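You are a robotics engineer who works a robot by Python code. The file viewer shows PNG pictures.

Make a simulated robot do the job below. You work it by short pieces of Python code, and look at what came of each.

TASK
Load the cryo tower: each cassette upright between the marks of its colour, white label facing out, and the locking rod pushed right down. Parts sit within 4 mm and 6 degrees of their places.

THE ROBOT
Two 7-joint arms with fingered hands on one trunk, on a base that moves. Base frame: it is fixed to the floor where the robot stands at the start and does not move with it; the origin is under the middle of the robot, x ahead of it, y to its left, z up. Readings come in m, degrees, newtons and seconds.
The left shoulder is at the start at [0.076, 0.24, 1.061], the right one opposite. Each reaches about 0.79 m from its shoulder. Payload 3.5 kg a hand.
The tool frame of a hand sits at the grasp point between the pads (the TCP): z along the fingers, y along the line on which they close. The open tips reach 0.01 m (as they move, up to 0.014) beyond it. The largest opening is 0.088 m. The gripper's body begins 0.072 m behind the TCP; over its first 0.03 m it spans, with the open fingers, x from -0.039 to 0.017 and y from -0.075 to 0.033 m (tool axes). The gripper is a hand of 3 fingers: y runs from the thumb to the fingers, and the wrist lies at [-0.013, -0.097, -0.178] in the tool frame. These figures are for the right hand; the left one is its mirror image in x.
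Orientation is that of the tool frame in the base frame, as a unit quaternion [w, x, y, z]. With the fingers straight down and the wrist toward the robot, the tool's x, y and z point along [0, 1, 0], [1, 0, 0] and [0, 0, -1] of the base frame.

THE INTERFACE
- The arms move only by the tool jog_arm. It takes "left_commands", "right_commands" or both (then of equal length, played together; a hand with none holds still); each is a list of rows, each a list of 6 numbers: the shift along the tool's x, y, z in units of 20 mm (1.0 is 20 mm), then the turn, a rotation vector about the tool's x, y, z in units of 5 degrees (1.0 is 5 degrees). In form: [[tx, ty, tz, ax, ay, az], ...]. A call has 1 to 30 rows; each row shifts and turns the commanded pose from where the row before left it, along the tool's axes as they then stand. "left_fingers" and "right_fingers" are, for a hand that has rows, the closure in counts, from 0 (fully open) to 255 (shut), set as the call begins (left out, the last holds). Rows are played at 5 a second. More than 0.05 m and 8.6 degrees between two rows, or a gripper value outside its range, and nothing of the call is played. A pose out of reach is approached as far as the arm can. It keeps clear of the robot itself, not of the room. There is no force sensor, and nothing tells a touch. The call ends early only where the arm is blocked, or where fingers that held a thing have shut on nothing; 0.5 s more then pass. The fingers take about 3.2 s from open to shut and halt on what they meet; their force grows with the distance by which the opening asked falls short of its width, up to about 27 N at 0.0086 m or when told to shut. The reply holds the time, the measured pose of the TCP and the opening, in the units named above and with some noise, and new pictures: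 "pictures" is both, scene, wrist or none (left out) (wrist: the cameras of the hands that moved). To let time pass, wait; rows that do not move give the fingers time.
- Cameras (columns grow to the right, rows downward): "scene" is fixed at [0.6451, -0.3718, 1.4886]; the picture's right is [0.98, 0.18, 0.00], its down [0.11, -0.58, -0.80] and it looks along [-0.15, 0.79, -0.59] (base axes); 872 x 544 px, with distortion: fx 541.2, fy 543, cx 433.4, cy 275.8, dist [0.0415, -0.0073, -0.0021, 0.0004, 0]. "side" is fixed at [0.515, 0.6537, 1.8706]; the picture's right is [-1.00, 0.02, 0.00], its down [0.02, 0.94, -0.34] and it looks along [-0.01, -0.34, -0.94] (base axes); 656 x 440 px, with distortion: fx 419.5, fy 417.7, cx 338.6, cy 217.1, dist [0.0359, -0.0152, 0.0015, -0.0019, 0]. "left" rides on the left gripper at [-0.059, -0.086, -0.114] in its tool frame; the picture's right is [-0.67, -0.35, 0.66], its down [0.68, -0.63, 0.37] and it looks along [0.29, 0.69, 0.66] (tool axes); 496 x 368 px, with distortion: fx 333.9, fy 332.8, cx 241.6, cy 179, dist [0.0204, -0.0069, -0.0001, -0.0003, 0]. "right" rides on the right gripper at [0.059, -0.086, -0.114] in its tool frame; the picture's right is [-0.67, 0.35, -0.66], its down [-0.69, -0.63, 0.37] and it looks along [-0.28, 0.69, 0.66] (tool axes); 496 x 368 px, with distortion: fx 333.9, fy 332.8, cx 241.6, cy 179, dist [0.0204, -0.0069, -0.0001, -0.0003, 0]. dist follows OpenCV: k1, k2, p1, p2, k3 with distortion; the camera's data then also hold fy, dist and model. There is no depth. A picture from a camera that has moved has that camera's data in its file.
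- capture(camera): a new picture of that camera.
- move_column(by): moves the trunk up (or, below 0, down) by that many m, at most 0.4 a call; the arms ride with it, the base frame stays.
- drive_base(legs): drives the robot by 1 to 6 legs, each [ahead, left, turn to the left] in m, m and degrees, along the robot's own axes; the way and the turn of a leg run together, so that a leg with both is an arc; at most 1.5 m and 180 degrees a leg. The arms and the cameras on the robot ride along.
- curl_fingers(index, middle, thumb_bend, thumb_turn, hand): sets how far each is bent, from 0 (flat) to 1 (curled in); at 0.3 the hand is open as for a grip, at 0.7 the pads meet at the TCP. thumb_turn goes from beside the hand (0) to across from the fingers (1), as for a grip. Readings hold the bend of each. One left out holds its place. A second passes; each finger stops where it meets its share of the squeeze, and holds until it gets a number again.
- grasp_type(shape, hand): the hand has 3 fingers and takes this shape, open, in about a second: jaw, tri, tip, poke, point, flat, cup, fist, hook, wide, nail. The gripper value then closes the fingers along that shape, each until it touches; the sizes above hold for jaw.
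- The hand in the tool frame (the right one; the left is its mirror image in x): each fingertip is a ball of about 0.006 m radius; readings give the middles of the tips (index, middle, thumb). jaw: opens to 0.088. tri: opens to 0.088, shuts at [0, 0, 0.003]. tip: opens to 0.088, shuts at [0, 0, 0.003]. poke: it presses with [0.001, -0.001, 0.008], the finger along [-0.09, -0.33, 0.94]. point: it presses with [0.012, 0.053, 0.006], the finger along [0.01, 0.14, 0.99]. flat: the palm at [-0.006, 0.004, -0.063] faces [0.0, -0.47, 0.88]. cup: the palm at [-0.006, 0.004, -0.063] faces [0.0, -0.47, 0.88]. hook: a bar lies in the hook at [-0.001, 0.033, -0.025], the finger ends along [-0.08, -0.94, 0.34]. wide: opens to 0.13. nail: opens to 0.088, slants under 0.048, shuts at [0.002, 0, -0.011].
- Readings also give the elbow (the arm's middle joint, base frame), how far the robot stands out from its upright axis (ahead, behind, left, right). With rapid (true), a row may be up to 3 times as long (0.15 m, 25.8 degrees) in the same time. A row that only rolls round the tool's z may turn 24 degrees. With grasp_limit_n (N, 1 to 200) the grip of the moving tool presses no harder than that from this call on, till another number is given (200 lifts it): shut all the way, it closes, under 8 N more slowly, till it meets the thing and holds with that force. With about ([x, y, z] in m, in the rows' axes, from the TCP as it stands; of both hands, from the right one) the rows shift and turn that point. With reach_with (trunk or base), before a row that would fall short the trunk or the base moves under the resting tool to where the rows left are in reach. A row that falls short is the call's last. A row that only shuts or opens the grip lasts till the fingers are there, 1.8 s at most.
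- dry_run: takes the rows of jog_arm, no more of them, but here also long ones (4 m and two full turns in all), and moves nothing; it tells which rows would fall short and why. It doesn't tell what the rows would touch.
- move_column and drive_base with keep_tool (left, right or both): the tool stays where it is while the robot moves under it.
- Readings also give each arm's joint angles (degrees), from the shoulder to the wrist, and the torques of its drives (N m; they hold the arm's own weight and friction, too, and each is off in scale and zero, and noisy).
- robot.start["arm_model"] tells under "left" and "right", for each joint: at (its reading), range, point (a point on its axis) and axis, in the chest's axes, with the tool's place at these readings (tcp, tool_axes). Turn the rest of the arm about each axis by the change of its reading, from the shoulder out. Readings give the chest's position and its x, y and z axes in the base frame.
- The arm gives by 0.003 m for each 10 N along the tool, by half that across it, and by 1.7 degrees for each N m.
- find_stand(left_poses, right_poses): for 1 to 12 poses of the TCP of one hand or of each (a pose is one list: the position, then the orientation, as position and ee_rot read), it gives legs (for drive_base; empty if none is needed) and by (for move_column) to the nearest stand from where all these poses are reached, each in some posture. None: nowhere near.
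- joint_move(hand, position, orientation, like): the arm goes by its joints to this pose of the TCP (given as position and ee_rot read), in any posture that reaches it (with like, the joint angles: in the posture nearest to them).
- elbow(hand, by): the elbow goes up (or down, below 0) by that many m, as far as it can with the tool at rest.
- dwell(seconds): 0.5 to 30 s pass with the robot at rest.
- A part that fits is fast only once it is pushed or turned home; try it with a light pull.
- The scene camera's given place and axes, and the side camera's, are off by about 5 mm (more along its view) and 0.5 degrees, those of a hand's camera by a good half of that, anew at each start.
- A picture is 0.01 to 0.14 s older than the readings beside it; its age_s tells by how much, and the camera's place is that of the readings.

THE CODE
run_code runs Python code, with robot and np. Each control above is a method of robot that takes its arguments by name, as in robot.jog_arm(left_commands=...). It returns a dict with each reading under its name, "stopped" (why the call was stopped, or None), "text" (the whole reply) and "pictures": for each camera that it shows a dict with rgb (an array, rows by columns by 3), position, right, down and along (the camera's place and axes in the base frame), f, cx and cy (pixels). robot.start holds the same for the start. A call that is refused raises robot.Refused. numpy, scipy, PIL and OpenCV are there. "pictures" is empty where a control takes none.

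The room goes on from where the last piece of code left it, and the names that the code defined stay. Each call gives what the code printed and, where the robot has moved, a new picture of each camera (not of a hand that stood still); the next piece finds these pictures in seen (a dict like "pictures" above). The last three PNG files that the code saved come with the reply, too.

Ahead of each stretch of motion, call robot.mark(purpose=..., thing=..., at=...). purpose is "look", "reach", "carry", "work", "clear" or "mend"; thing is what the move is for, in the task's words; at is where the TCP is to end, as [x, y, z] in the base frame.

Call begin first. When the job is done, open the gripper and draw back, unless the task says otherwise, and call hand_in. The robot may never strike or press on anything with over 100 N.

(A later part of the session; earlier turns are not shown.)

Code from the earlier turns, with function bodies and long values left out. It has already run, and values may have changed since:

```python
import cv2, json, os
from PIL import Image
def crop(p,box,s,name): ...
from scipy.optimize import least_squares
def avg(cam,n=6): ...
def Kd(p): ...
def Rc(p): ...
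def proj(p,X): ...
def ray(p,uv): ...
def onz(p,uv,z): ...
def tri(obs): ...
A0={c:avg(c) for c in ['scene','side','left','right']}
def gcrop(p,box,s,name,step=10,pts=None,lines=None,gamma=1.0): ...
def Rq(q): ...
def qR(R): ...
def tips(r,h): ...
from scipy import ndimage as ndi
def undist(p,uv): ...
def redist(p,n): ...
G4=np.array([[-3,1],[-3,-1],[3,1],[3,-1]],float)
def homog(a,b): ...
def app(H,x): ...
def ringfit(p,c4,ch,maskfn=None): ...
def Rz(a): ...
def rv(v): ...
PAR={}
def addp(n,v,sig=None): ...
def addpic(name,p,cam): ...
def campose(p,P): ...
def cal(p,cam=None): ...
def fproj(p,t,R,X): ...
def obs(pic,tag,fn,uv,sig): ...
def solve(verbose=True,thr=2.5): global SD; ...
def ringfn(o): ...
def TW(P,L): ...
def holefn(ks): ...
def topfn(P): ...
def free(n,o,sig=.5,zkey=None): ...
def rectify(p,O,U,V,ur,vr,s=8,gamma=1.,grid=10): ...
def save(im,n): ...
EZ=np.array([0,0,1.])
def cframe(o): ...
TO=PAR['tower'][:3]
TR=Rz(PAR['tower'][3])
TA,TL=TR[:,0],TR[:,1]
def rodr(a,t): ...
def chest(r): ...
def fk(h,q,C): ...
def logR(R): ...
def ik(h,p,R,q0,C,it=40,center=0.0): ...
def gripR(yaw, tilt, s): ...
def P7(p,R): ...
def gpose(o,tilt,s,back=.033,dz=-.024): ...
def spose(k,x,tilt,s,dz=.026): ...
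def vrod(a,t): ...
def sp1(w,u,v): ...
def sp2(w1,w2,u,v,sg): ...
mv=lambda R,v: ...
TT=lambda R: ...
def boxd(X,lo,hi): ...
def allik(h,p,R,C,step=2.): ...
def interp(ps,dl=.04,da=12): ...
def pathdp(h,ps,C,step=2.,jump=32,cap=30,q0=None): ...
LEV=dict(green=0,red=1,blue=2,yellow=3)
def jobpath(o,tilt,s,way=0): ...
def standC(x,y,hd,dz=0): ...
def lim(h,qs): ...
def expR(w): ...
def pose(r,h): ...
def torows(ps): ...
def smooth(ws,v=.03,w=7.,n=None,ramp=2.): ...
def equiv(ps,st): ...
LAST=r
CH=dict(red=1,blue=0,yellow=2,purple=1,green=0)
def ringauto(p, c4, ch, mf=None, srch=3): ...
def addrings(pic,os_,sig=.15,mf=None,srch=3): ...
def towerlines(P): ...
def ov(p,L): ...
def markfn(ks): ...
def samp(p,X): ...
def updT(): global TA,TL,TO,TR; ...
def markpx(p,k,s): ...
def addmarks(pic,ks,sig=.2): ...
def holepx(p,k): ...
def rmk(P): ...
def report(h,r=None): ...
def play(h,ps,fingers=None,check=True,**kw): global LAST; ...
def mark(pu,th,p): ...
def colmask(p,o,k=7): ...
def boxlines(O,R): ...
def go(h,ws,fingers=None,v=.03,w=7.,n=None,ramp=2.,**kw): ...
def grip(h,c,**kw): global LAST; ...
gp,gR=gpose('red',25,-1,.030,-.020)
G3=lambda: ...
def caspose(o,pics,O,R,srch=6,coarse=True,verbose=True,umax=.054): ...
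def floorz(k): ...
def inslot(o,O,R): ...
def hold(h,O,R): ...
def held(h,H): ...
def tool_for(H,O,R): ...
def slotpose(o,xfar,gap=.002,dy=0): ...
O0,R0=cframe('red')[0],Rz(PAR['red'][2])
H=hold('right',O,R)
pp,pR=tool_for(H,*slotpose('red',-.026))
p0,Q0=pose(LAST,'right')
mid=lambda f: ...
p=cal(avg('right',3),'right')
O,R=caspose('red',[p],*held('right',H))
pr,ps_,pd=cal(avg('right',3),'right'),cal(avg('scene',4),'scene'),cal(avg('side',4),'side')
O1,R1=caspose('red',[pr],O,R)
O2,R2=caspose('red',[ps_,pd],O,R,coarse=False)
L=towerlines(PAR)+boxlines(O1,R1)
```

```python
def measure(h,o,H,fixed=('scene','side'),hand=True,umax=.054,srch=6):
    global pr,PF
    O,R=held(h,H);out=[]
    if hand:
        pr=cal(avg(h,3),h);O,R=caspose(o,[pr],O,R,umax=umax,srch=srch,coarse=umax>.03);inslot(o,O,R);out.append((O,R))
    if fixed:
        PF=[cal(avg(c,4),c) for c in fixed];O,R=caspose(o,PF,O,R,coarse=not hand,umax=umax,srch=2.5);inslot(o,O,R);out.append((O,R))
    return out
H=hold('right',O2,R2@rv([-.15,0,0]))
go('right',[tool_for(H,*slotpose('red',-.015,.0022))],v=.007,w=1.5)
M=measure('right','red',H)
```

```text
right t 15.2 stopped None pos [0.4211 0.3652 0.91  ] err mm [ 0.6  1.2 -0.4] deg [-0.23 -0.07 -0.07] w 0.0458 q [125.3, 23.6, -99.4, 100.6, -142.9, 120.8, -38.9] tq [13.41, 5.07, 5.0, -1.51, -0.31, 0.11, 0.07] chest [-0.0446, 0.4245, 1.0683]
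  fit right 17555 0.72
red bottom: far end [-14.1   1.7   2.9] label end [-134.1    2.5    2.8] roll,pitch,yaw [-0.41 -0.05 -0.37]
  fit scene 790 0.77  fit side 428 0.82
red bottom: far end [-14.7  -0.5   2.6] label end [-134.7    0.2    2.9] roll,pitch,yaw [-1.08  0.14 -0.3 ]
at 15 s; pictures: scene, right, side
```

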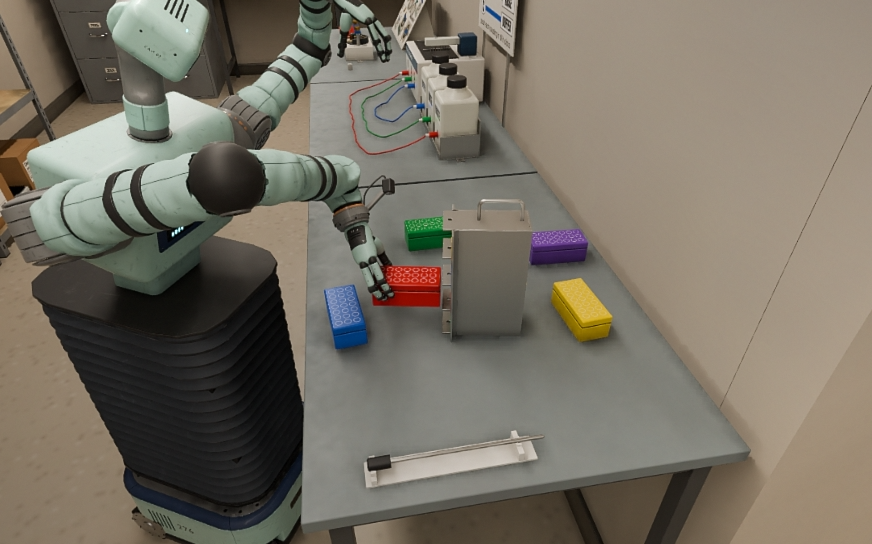

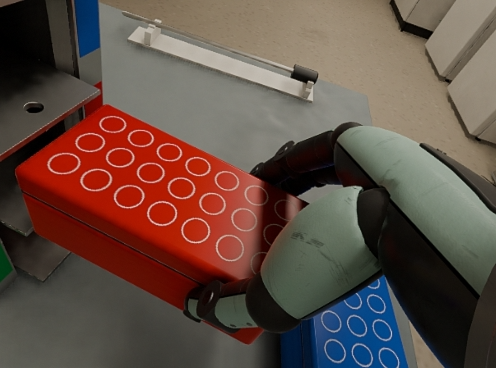

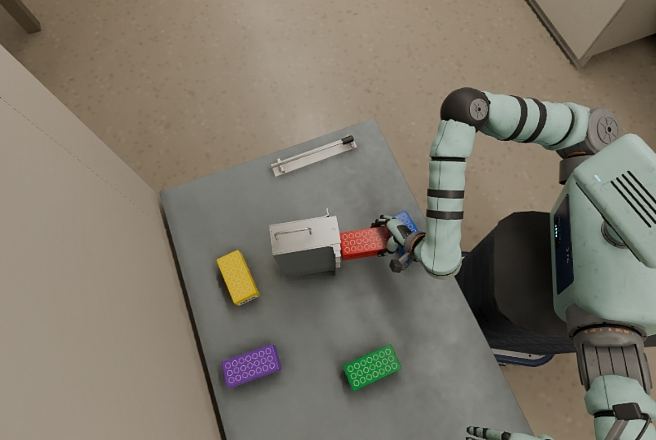

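```python
def vis(p,L): return [l for l in L if (((l-p['position'])@p['along'])>.06).all()]
def circ(c,r,U=None,V=None,n=16):
    U=TA if U is None else U;V=TL if V is None else V;a=np.linspace(0,2*np.pi,n+1);X=c+r*(np.cos(a)[:,None]*U+np.sin(a)[:,None]*V);return [X[i:i+2] for i in range(n)]
def marklines():
    L=[]
    for c in markfn([(k,s) for k in range(4) for s in(1,-1)])(PAR):
        X=np.array([c+a*.0075*TL+b*.017*EZ for a,b in[(1,1),(1,-1),(-1,-1),(-1,1),(1,1)]]);L+=[X[i:i+2] for i in range(4)]
    return L
def TLs(): return towerlines(PAR)+marklines()+sum([circ(c+.001*TA,.004) for c in holefn(range(5))(PAR)],[])
gcrop(pr,(0,0,150,300),5,'a.png',gamma=.6,lines=ov(pr,vis(pr,TLs())))
q=dict(pr);q['position']=pr['position']+(M[1][0]-M[0][0]);print((M[1][0]-M[0][0])@TR)
gcrop(q,(0,0,150,300),5,'b.png',gamma=.6,lines=ov(q,vis(q,TLs())))
save(np.hstack([np.array(Image.open(n)) for n in('a.png','b.png')]),'c.png');os.remove('a.png');os.remove('b.png')
```

```text
[-0.0004 -0.0017 -0.0001]
at 15 s; pictures: c.png
```

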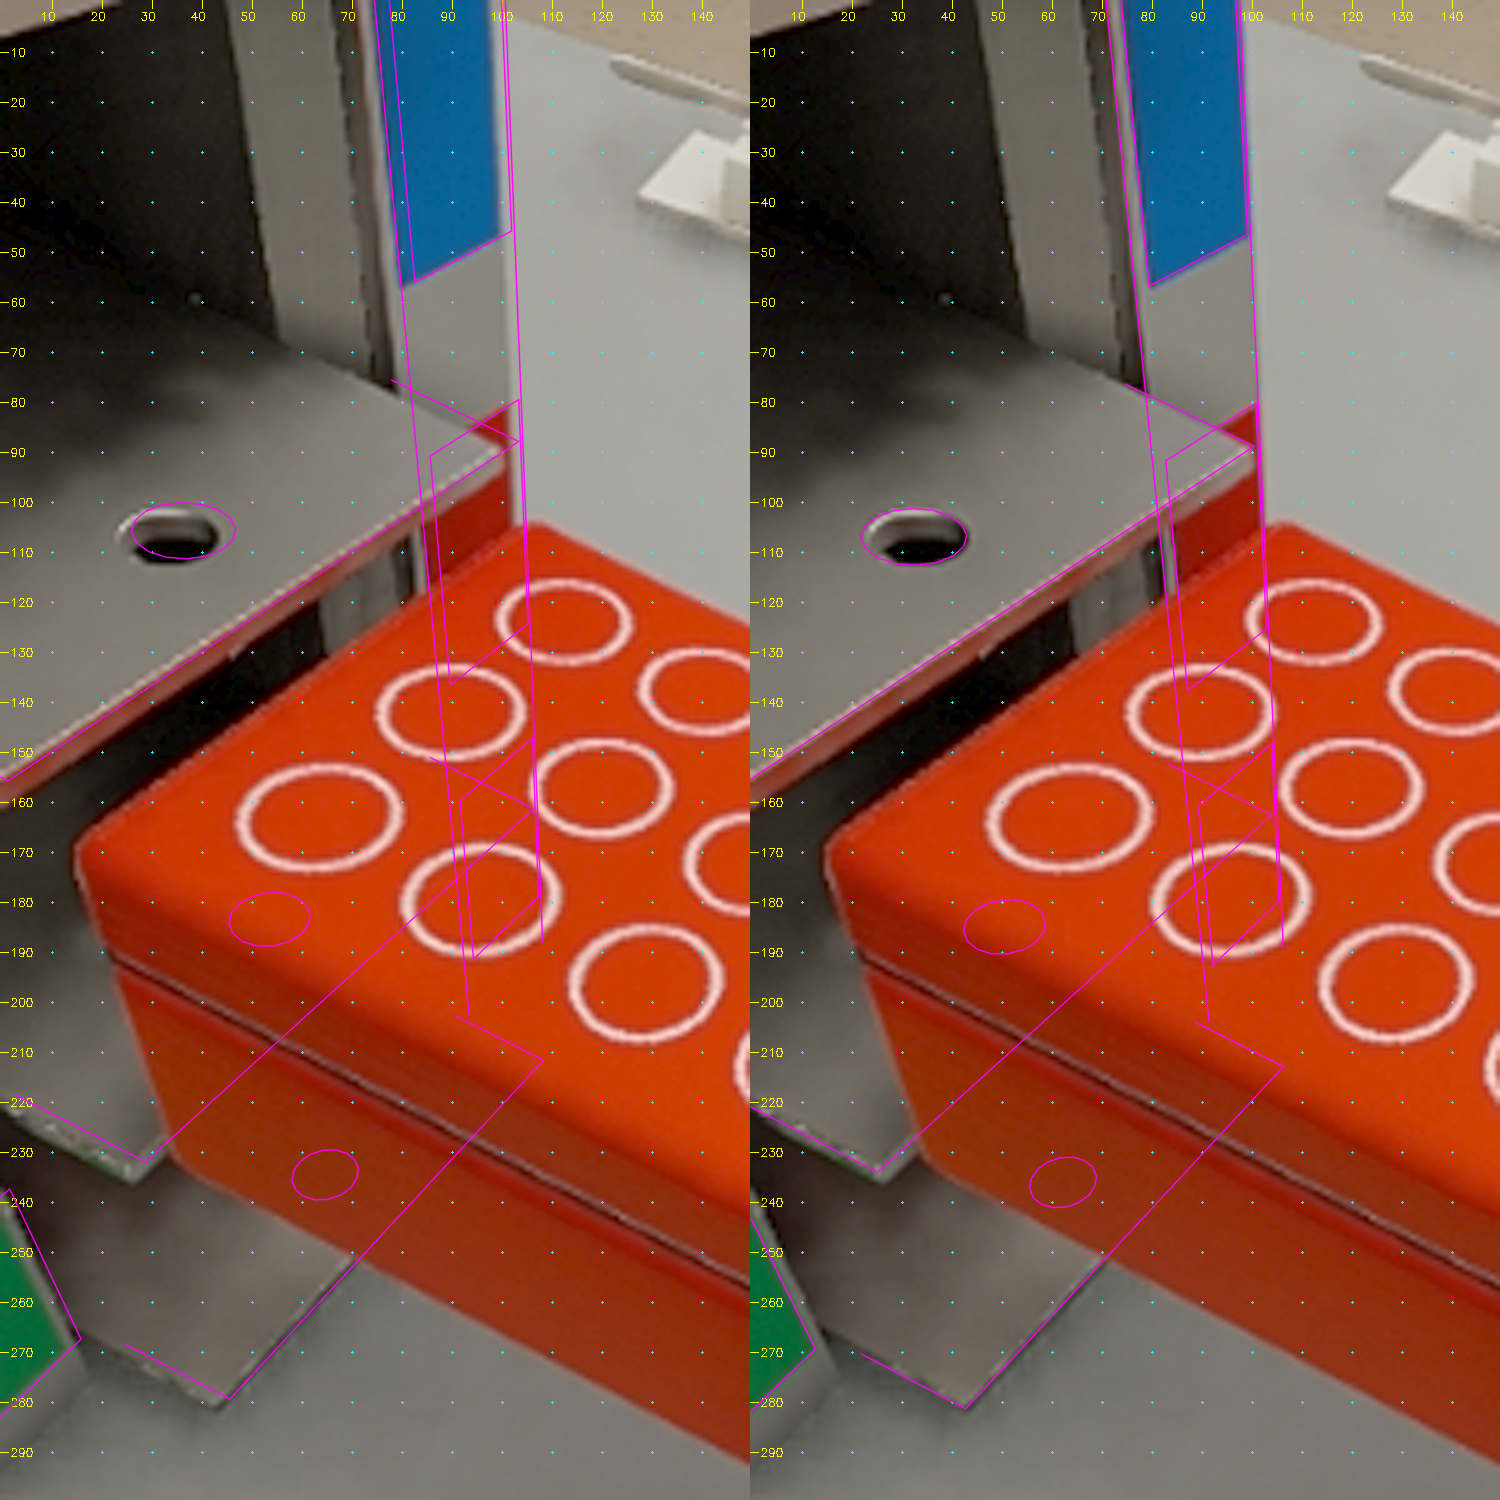

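```python
H=hold('right',M[1][0],M[0][1])
go('right',[tool_for(H,*slotpose('red',-.010,.0020)),tool_for(H,*slotpose('red',.045,.0018)),tool_for(H,*slotpose('red',.073,.0006))],v=[.004,.009,.009])
M2=measure('right','red',H,fixed=None,umax=-.03)
ps_=cal(avg('scene',3),'scene')
gcrop(ps_,(380,170,550,345),7,'b.png',step=0,lines=ov(ps_,towerlines(PAR)+boxlines(*held('right',H))))
```

```text
right t 18.3 stopped None pos [0.5074 0.3781 0.9096] err mm [-0.4  0.5  1.7] deg [-0.05  0.16  0.07] w 0.0458 q [122.4, 17.2, -100.8, 76.8, -141.0, 111.7, -50.4] tq [14.26, 6.36, 5.01, -1.89, -0.44, -0.1, 0.14] chest [-0.0444, 0.4246, 1.0683]
  fit right 1800 0.82
red bottom: far end [73.1 81.6 67.6] label end [-46.5  71.8  69.8] roll,pitch,yaw [35.4   2.47  4.22]
at 18 s; pictures: scene, right, side, b.png
```

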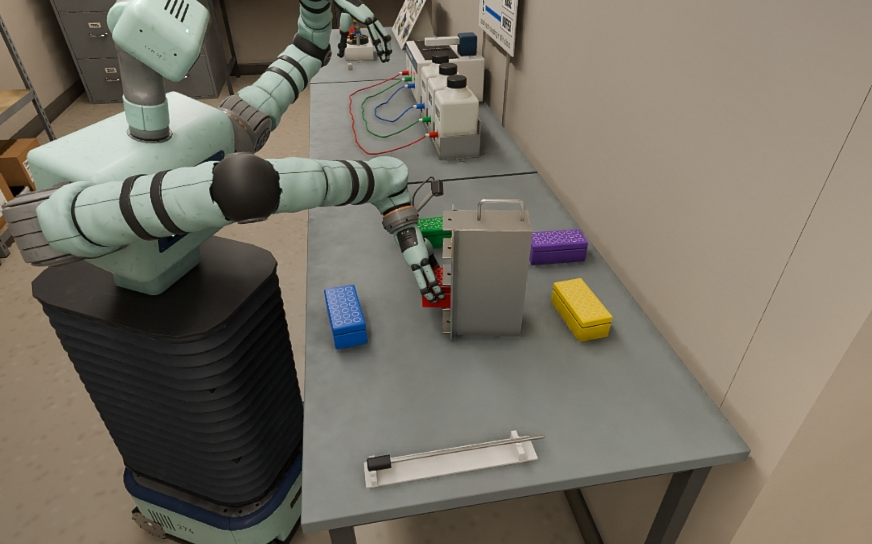

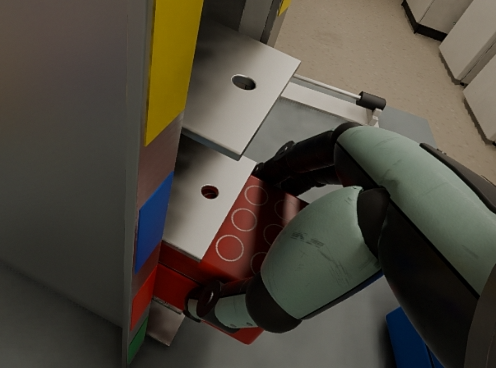

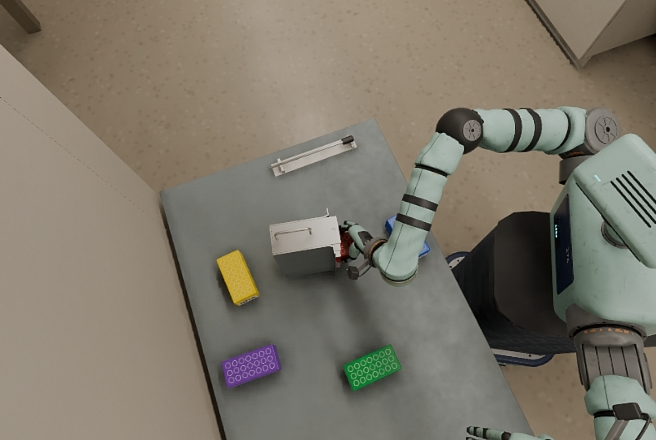

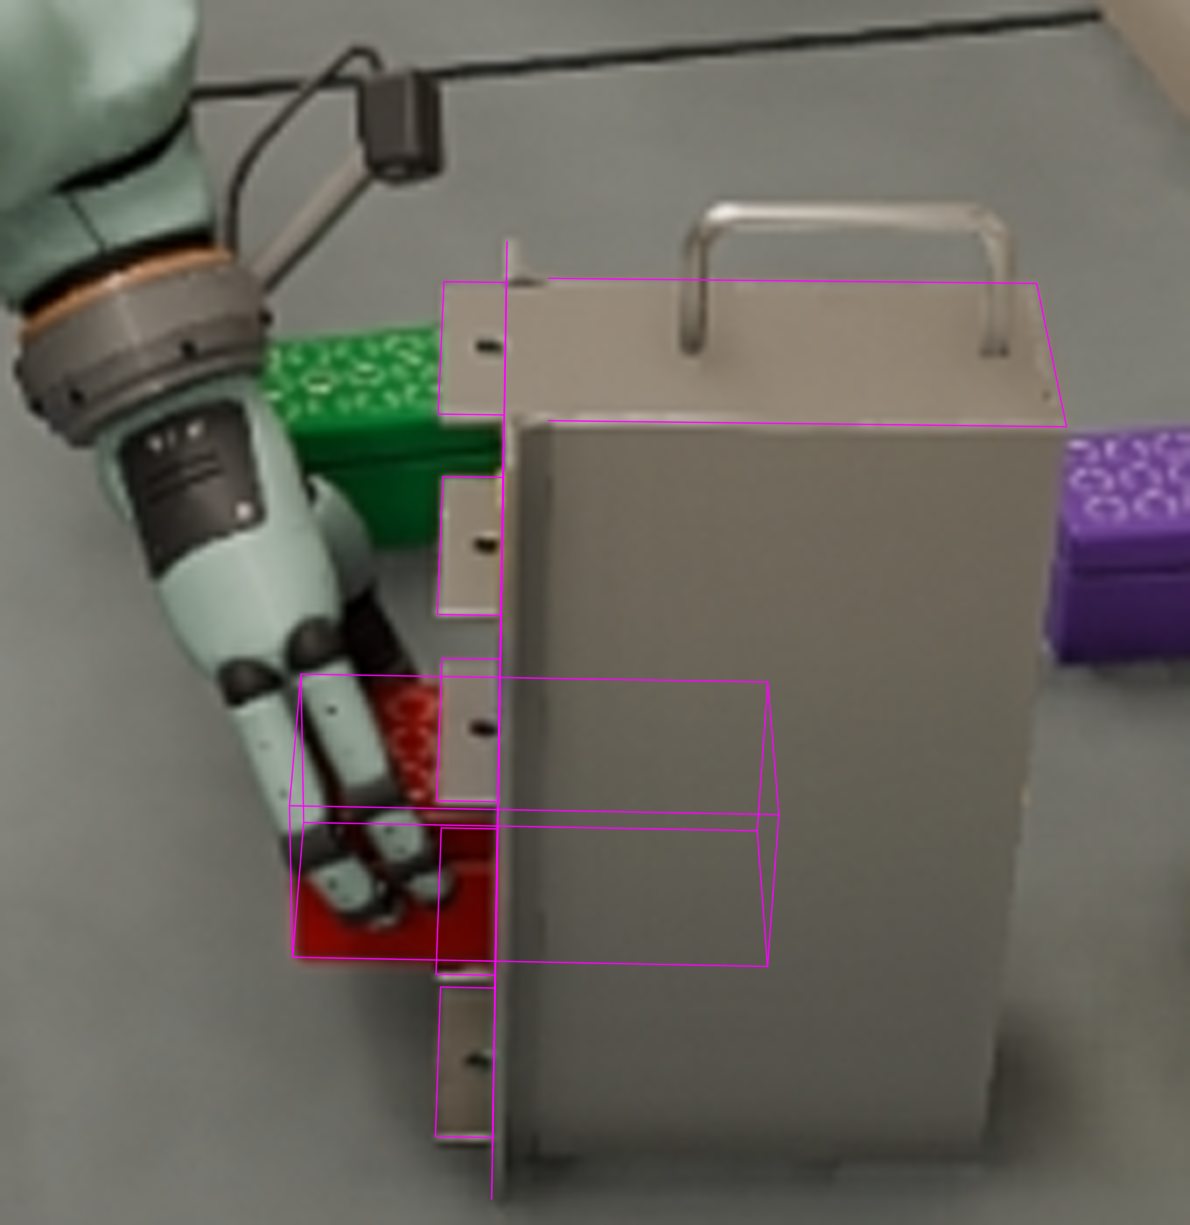

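```python
p,Q=pose(LAST,'right');p=p+(M[1][0]-M[0][0])
save(rectify(ps_,p+.036*Q[:,1],Q[:,0],-Q[:,2],(-50,60),(-20,110),8,.7),'a.png')
def ppose(k,x,tilt,s,dz=.020,yaw=0,dy=0): return np.r_[TO[:2],floorz(k)+dz]+x*TA+dy*TL,gripR(PAR['tower'][3]+yaw,tilt,s)
for ti,yw in[(55,0),(60,0),(60,10)]:
    ps=smooth([pose(LAST,'right'),ppose(1,-.07,ti,-1,yaw=yw),ppose(1,-.003,ti,-1,yaw=yw)],v=.015)
    print(ti,yw,robot.dry_run(right_commands=torows(ps))['text'].split('\n')[0]);v,qs=pathdp('right',ps,chest(LAST),step=1,q0=LAST['right_joint angles']);print(v,None if qs is None else np.round(qs[-1]))
```

```text
55 0 every row is in reach
16.29674779818229 [ 129.   12. -119.   86. -146.   98.   -8.]
60 0 every row is in reach
12.914080306798171 [ 130.   10. -122.   87. -148.   98.   -1.]
60 10 every row is in reach
11.723489198183271 [ 135.   11. -129.   95. -148.   85.    9.]
at 18 s; pictures: scene, side, a.png
```

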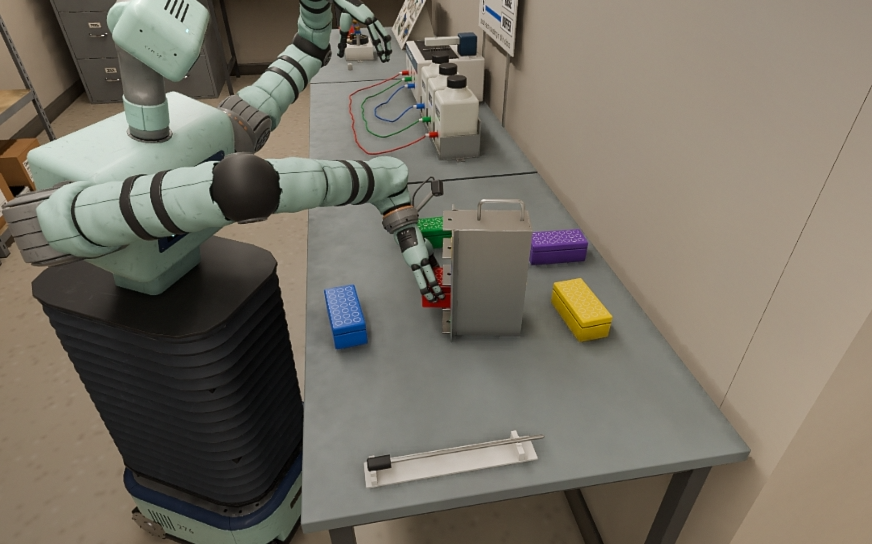

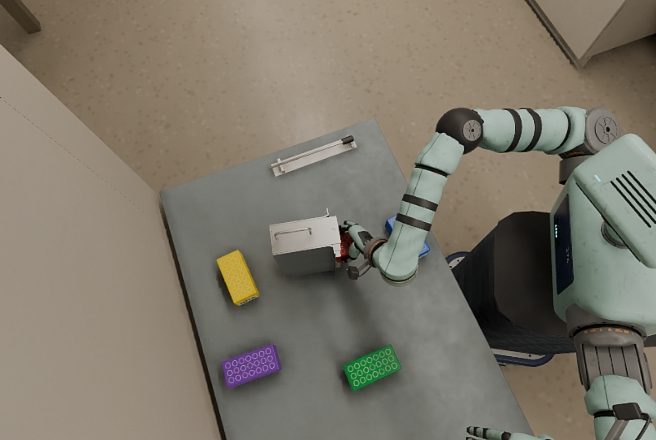

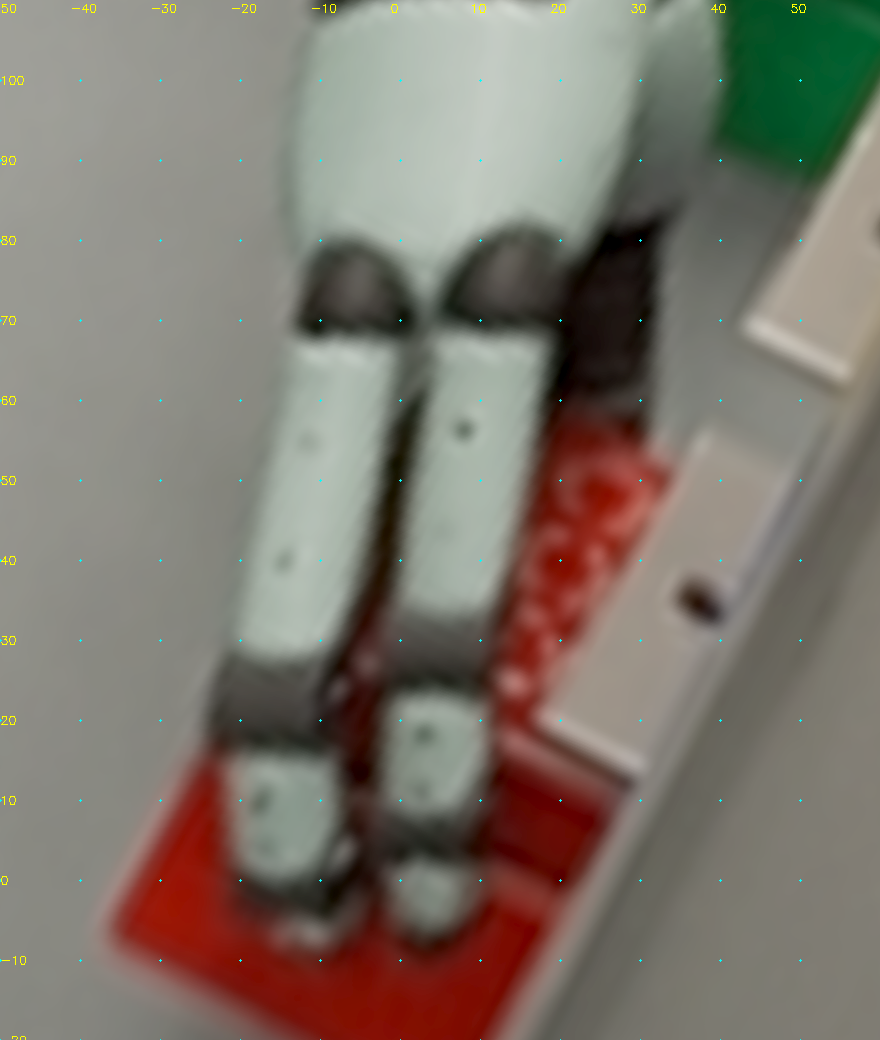

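```python
mark('work','red cassette',ppose(1,-.004,52,-1,.021,dy=.004)[0])
grip('right',48)
go('right',[ppose(1,-.068,38,-1,.028)],v=.016)
p1=ppose(1,-.066,52,-1,.021,dy=.004);p2=ppose(1,-.009,52,-1,.021,dy=.004)
ps=smooth([pose(LAST,'right'),p1],n=7)+smooth([p1,p2],v=.007)[1:]
play('right',ps,fingers=210);print(LAST['right_fingertips'],(tips(LAST,'right')-np.r_[TO[:2],floorz(1)])@TR)
ps_=cal(avg('scene',3),'scene');pr=cal(avg('right',3),'right')
gcrop(ps_,(380,220,500,345),9,'b.png',step=0,lines=ov(ps_,towerlines(PAR)))
gcrop(pr,(0,0,496,368),3,'a.png',step=0,gamma=.6,lines=ov(pr,vis(pr,TLs())))
```

```text
right t 19.8 stopped None pos [0.5074 0.378  0.91  ] err mm [-0.4  0.4  2.1] deg [ 0.11 -0.07 -0.01] w 0.0715 q [122.4, 17.3, -100.8, 77.0, -141.1, 111.7, -50.3] tq [13.95, 5.59, 4.64, -1.85, -0.27, -0.01, 0.07] chest [-0.0446, 0.4247, 1.0683]
[[0.0052, 0.0408, 0.0029], [-0.0106, 0.0425, 0.003], [-0.0002, -0.0431, 0.002]]
right t 21.4 stopped None pos [0.4571 0.3653 0.9049] err mm [-0.1 -1.5 -1.3] deg [-0.01 -0.03  0.2 ] w 0.0705 q [127.5, 21.0, -106.4, 97.7, -143.8, 111.4, -27.3] tq [12.77, 4.96, 4.5, -2.1, -0.15, 0.12, 0.01] chest [-0.0444, 0.4243, 1.0664]
right t 25.4 stopped None pos [0.5152 0.3789 0.8978] err mm [ 0.3 -0.7 -1.4] deg [ 0.29  0.02 -0.08] w 0.0136 q [129.1, 12.7, -116.8, 87.1, -144.5, 99.4, -11.8] tq [13.34, 6.7, 3.49, -2.52, -0.32, 0.01, 0.04] chest [-0.0444, 0.4245, 1.0666]
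[[0.0055, 0.0122, 0.0034], [-0.0105, 0.0145, 0.0045], [0.0007, -0.0144, 0.0024]] [[-0.0028 -0.009   0.0217]
 [-0.0117 -0.0112  0.0084]
 [-0.0065  0.0176  0.0187]]
at 25 s; pictures: scene, right, side, b.png, a.png
```

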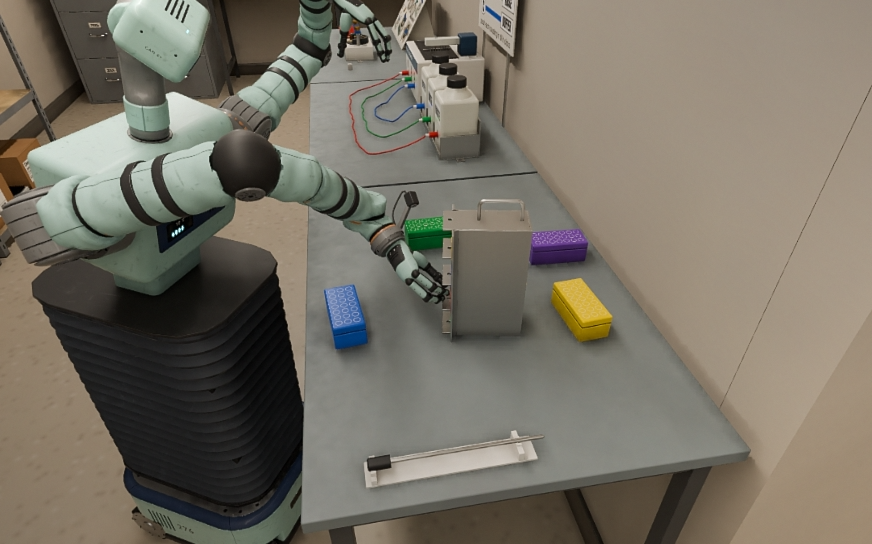

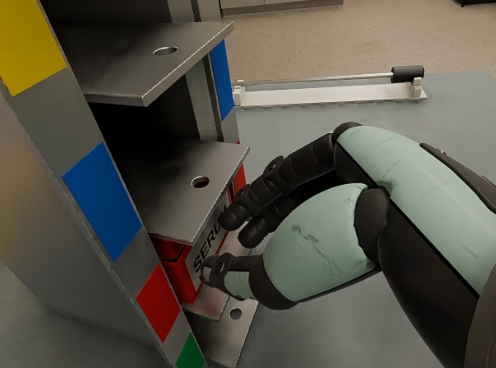

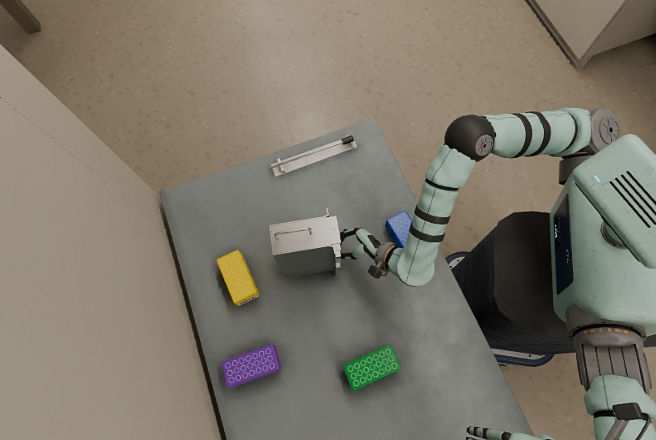

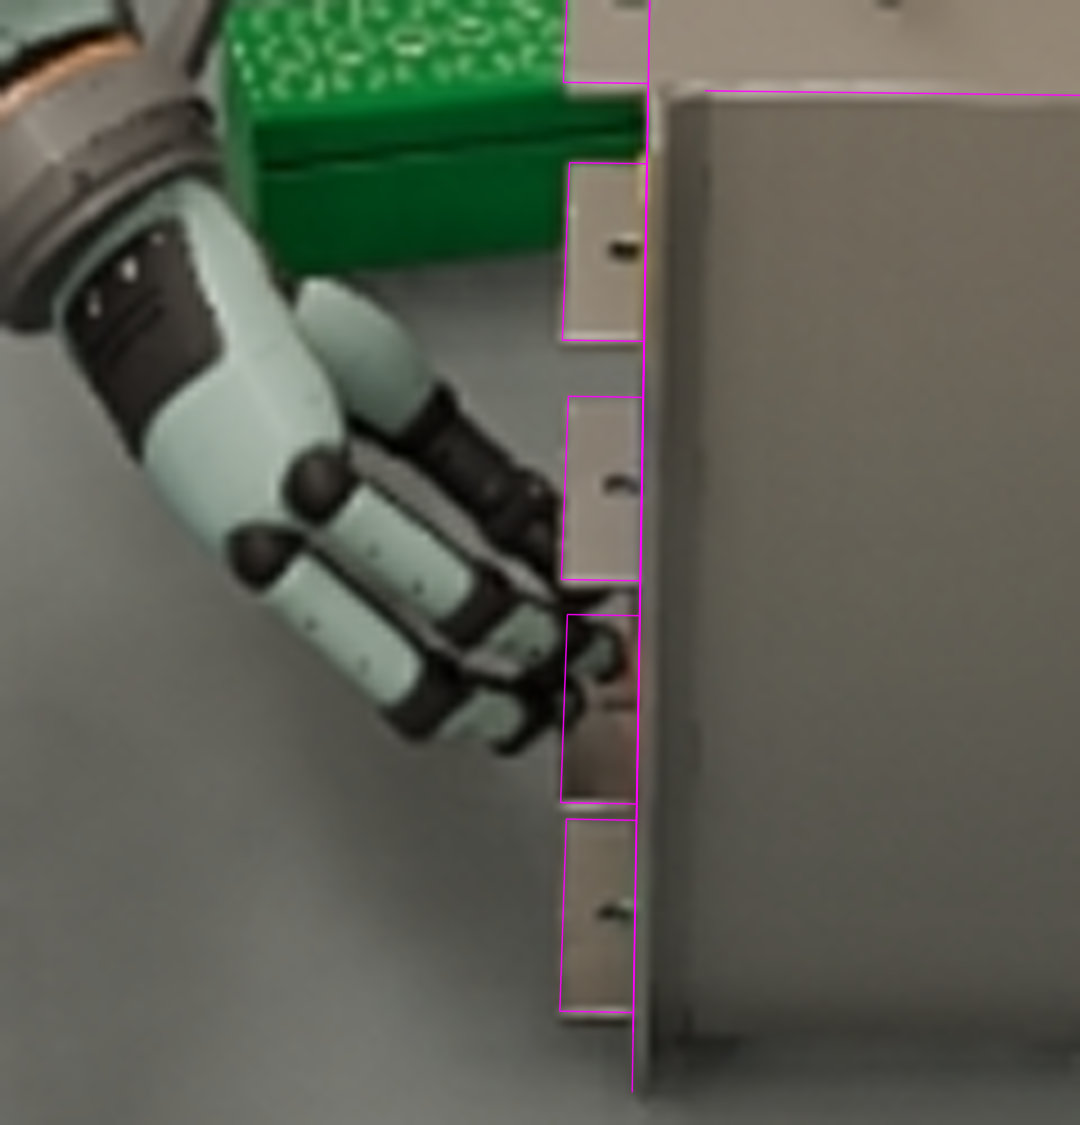

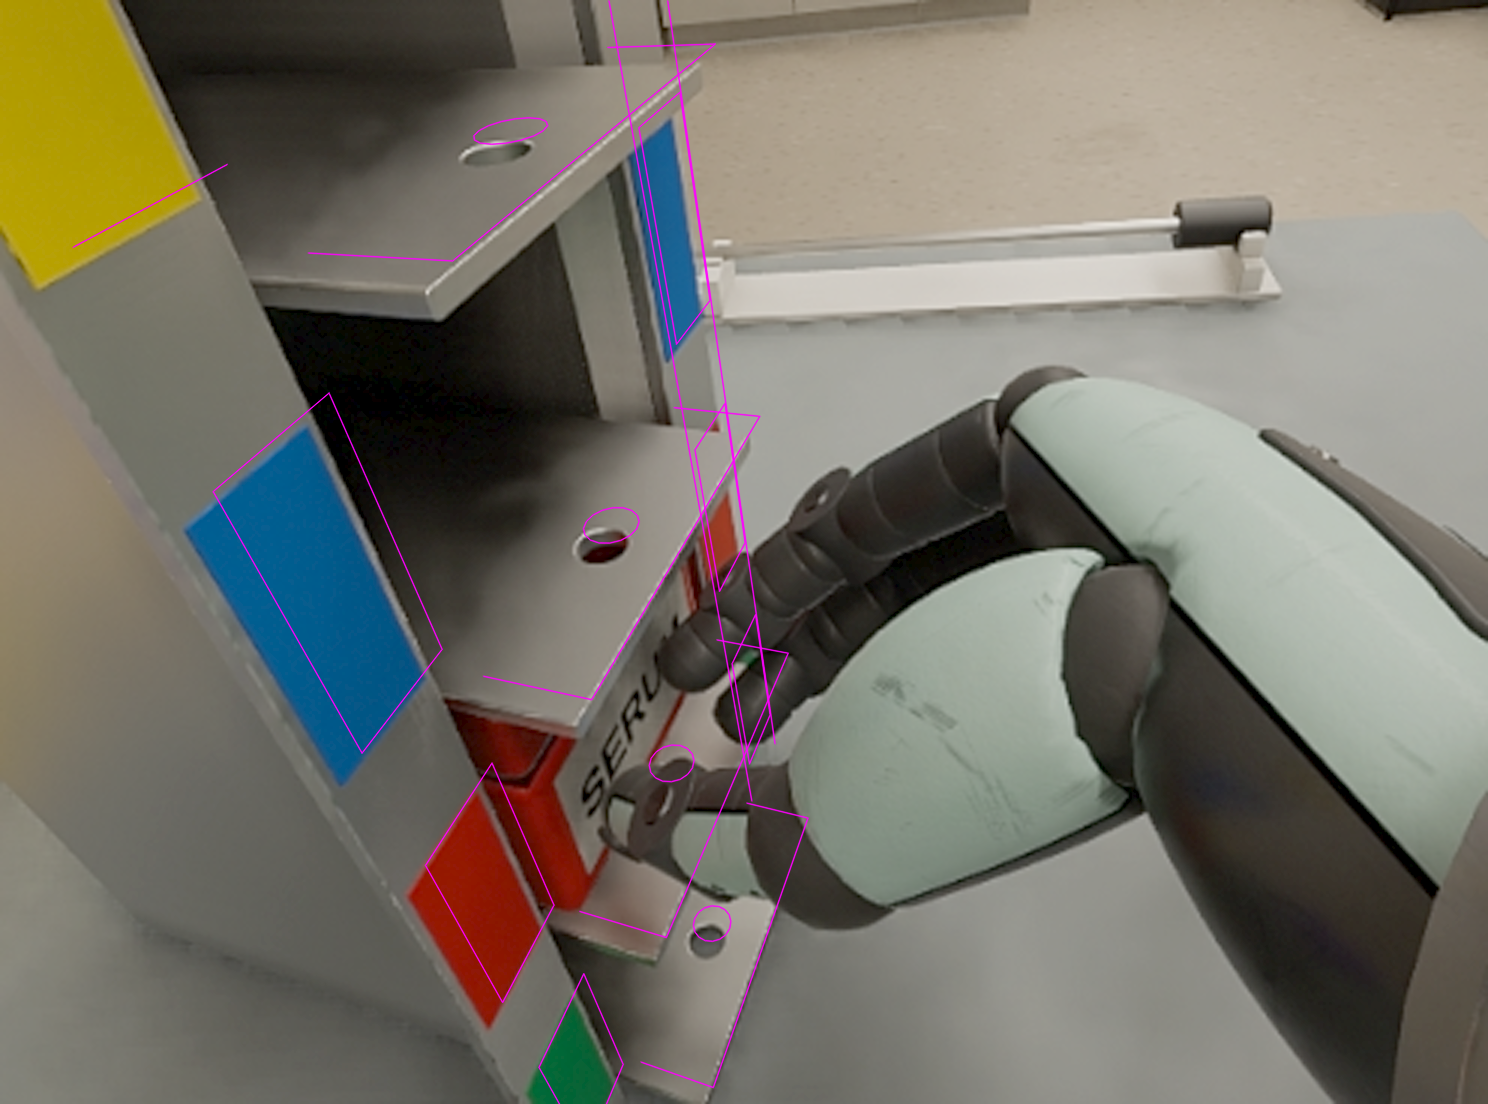

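```python
def mc(k,s,out,top): return markfn([(k,s)])(PAR)[0]+s*out*.0075*TL+top*.017*EZ
def hc(k): return holefn([k])(PAR)[0]+.001*TA
def register(p,pairs,sc=1,org=(0,0)):
    X=np.array([a for a,b in pairs]);uv=(np.array([b for a,b in pairs],float)+.5)/sc-.5+org;R=Rc(p)
    f=lambda x:np.r_[(fproj(p,p['position']+x[:3]*1e-3,R@rv(x[3:]).T,X)-uv).ravel()/.5,x[:3]/3,x[3:]/.25]
    s=least_squares(f,np.zeros(6));q=dict(p);q['position']=p['position']+s.x[:3]*1e-3;q['right'],q['down'],q['along']=R@rv(s.x[3:]).T
    print('cam shift (tower axes)',s.x[:3]@TR,'deg',s.x[3:]@TR,'rms px',np.sqrt(np.mean(s.fun[:-6]**2))*.5);return q
q=register(pr,[(mc(2,1,1,1),(185,529)),(mc(2,1,-1,1),(308,427)),(mc(2,1,-1,-1),(421,668)),(mc(2,1,1,-1),(342,786)),(mc(1,1,1,1),(408,897)),(mc(1,1,-1,1),(478,792)),(mc(1,1,-1,-1),(544,928)),(mc(1,1,1,-1),(490,1027)),(mc(3,1,1,-1),(37,290)),(mc(3,1,-1,-1),(198,197)),(hc(3),(496,154)),(hc(2),(601,546)),(hc(0),(706,941)),(mc(2,-1,1,1),(670,121)),(mc(2,-1,-1,-1),(668,361))],3)
save(np.vstack([rectify(q,np.r_[TO[:2],floorz(1)],-TL,TA,(-45,45),(-20,20),12,.6,5),rectify(q,np.r_[TO[:2],floorz(3)]-.011*TA,-TL,EZ,(-45,45),(-10,10),12,.6,5)]),'a.png')
save(rectify(q,np.r_[TO[:2],floorz(0)]+.0325*TL,TA,EZ,(0,150),(-20,80),7,.6,10),'b.png')
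```

```text
cam shift (tower axes) [-1.5362 -3.1857  1.2143] deg [-0.1534 -0.277   0.2932] rms px 0.9723828136089123
at 25 s; pictures: a.png, b.png
```

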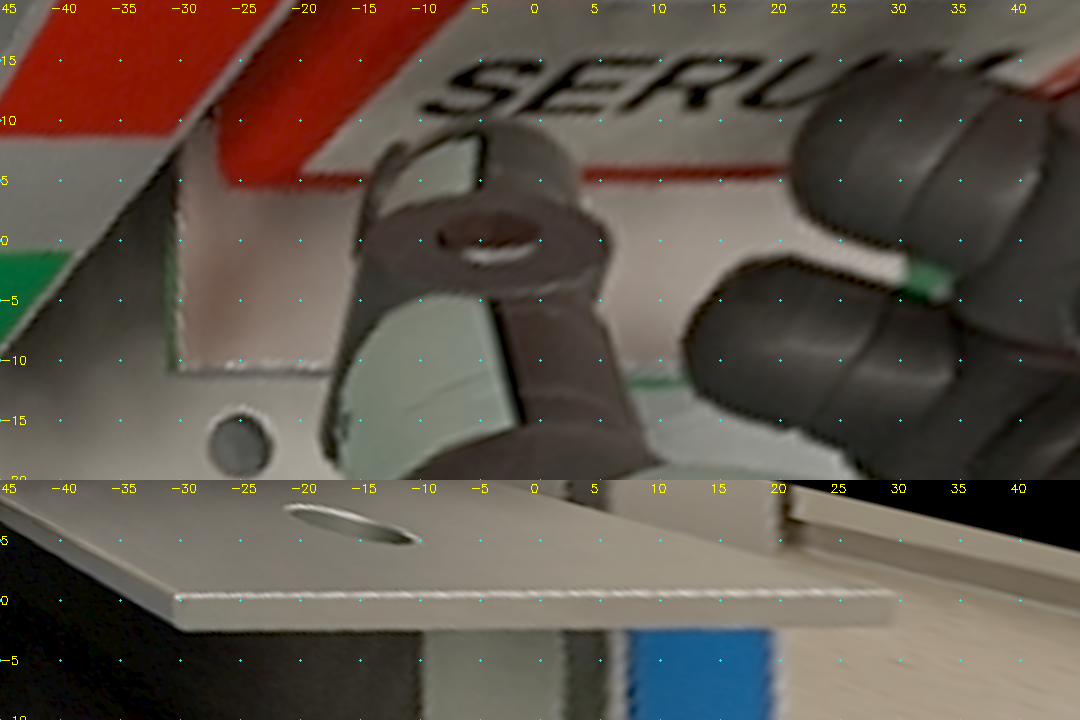

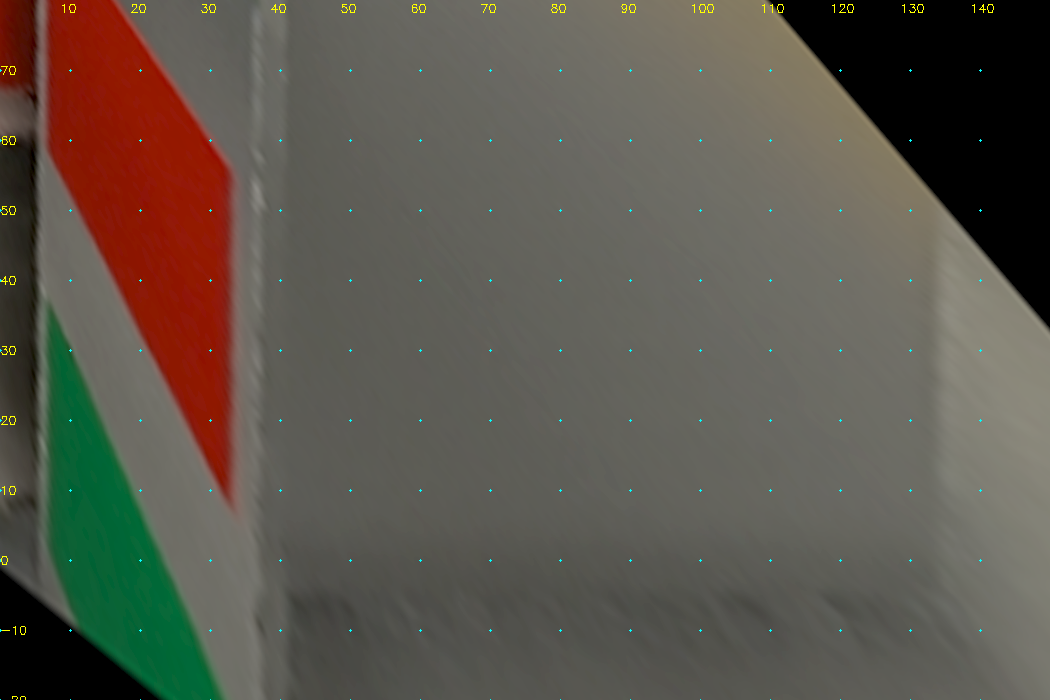

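```python
p,Q=pose(LAST,'right');go('right',[(p+.004*TA,Q)],n=2);print(LAST['right_fingertips'])
def autoreg(p,marks,q0=None,show=False):
    # fit the camera to the edges of the colour marks (sub-pixel), robustly
    q=dict(p) if q0 is None else q0
    for rng in(9,4,2.5):
        X=[];N=[];U=[];h,w=p['rgb'].shape[:2];im=p['rgb'].astype(float)
        for k,s in marks:
            C=[mc(k,s,*c) for c in[(1,1),(-1,1),(-1,-1),(1,-1)]];cen=proj(q,np.mean(C,0))[0]
            cd=np.array([[-.7,1,-.3],[1,-.5,-.5],[-1,0,1],[.55,.45,-1]][k])
            for i in range(4):
                for f in np.linspace(.2,.8,7 if i%2 else 5):
                    x=C[i]*(1-f)+C[(i+1)%4]*f;u,a,b=proj(q,[x,C[i],C[(i+1)%4]]);t=(b-a)/np.linalg.norm(b-a);n=np.array([t[1],-t[0]]);n*=np.sign(n@(u-cen))
                    if not(rng+2<u[0]<w-rng-2 and rng+2<u[1]<h-rng-2): continue
                    ss=np.arange(-rng-2,rng+2.01,.1);P=u+ss[:,None]*n;v=ndi.map_coordinates(im@cd,P.T[::-1],order=1)
                    g=ndi.gaussian_filter1d(v,7,order=1);j=np.argmin(g[20:-20])+20
                    if v[j-20]-v[j+20]>30 and v[j-20]>35: X.append(x);N.append(n);U.append(P[j])
        X,N,U=map(np.array,(X,N,U));R=Rc(p)
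        f=lambda x:np.r_[(((fproj(p,p['position']+x[:3]*1e-3,R@rv(x[3:6]).T,X)-U)*N).sum(1)-x[6])/.6,x[:3]/3,x[3:6]/.25,x[6]/.5]
        s_=least_squares(f,np.zeros(7),loss='soft_l1');q=dict(p);q['position']=p['position']+s_.x[:3]*1e-3;q['right'],q['down'],q['along']=R@rv(s_.x[3:6]).T
    print('cam shift (tower axes)',s_.x[:3]@TR,'deg',s_.x[3:6]@TR,'n',len(X),'med px',np.median(abs(s_.fun[:-7]))*.6,s_.x[6]);return q
pr=cal(avg('right',3),'right');q=autoreg(pr,[(0,1),(1,1),(2,1),(3,1),(2,-1)])
save(rectify(q,np.r_[TO[:2],floorz(1)],-TL,TA,(-45,45),(-20,20),12,.6,5),'b.png')
gcrop(q,(0,0,496,368),3,'a.png',step=0,gamma=.6,lines=ov(q,vis(q,TLs())))
def towershift():
    out=[]
    for c,b in[('scene',(470,192,540,240)),('side',(262,215,320,260))]:
        g=lambda p:cv2.cvtColor(p['rgb'],cv2.COLOR_RGB2GRAY)[b[1]:b[3],b[0]:b[2]].astype(np.float32)
        try: cc,W=cv2.findTransformECC(g(A0[c]),g(avg(c,2)),np.eye(2,3,dtype=np.float32),cv2.MOTION_TRANSLATION,(3,100,1e-6),None,3);out.append((c,round(cc,3),np.round(W[:,2],2)))
        except Exception as e: out.append((c,'hidden'))
    print('tower shift px',out)
towershift()
```

```text
right t 26.1 stopped None pos [0.5188 0.3814 0.8994] err mm [-0.4  1.9  1.6] deg [0. 0. 0.] w 0.0136 q [128.8, 12.4, -116.8, 85.7, -144.4, 98.9, -12.5] tq [12.83, 5.93, 3.29, -2.85, -0.5, -0.27, 0.01] chest [-0.0445, 0.4244, 1.0666]
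[[0.0055, 0.0122, 0.0034], [-0.0105, 0.0145, 0.0045], [0.0007, -0.0144, 0.0024]]
cam shift (tower axes) [-1.0402 -1.6508  0.5855] deg [-0.1011 -0.0816  0.3046] n 91 med px 0.18527314358132033 -0.2621639797196371
tower shift px [('scene', 0.999, array([0.03, 0.  ], dtype=float32)), ('side', 1.0, array([-0.  , -0.01], dtype=float32))]
at 26 s; pictures: scene, right, side, b.png, a.png
```

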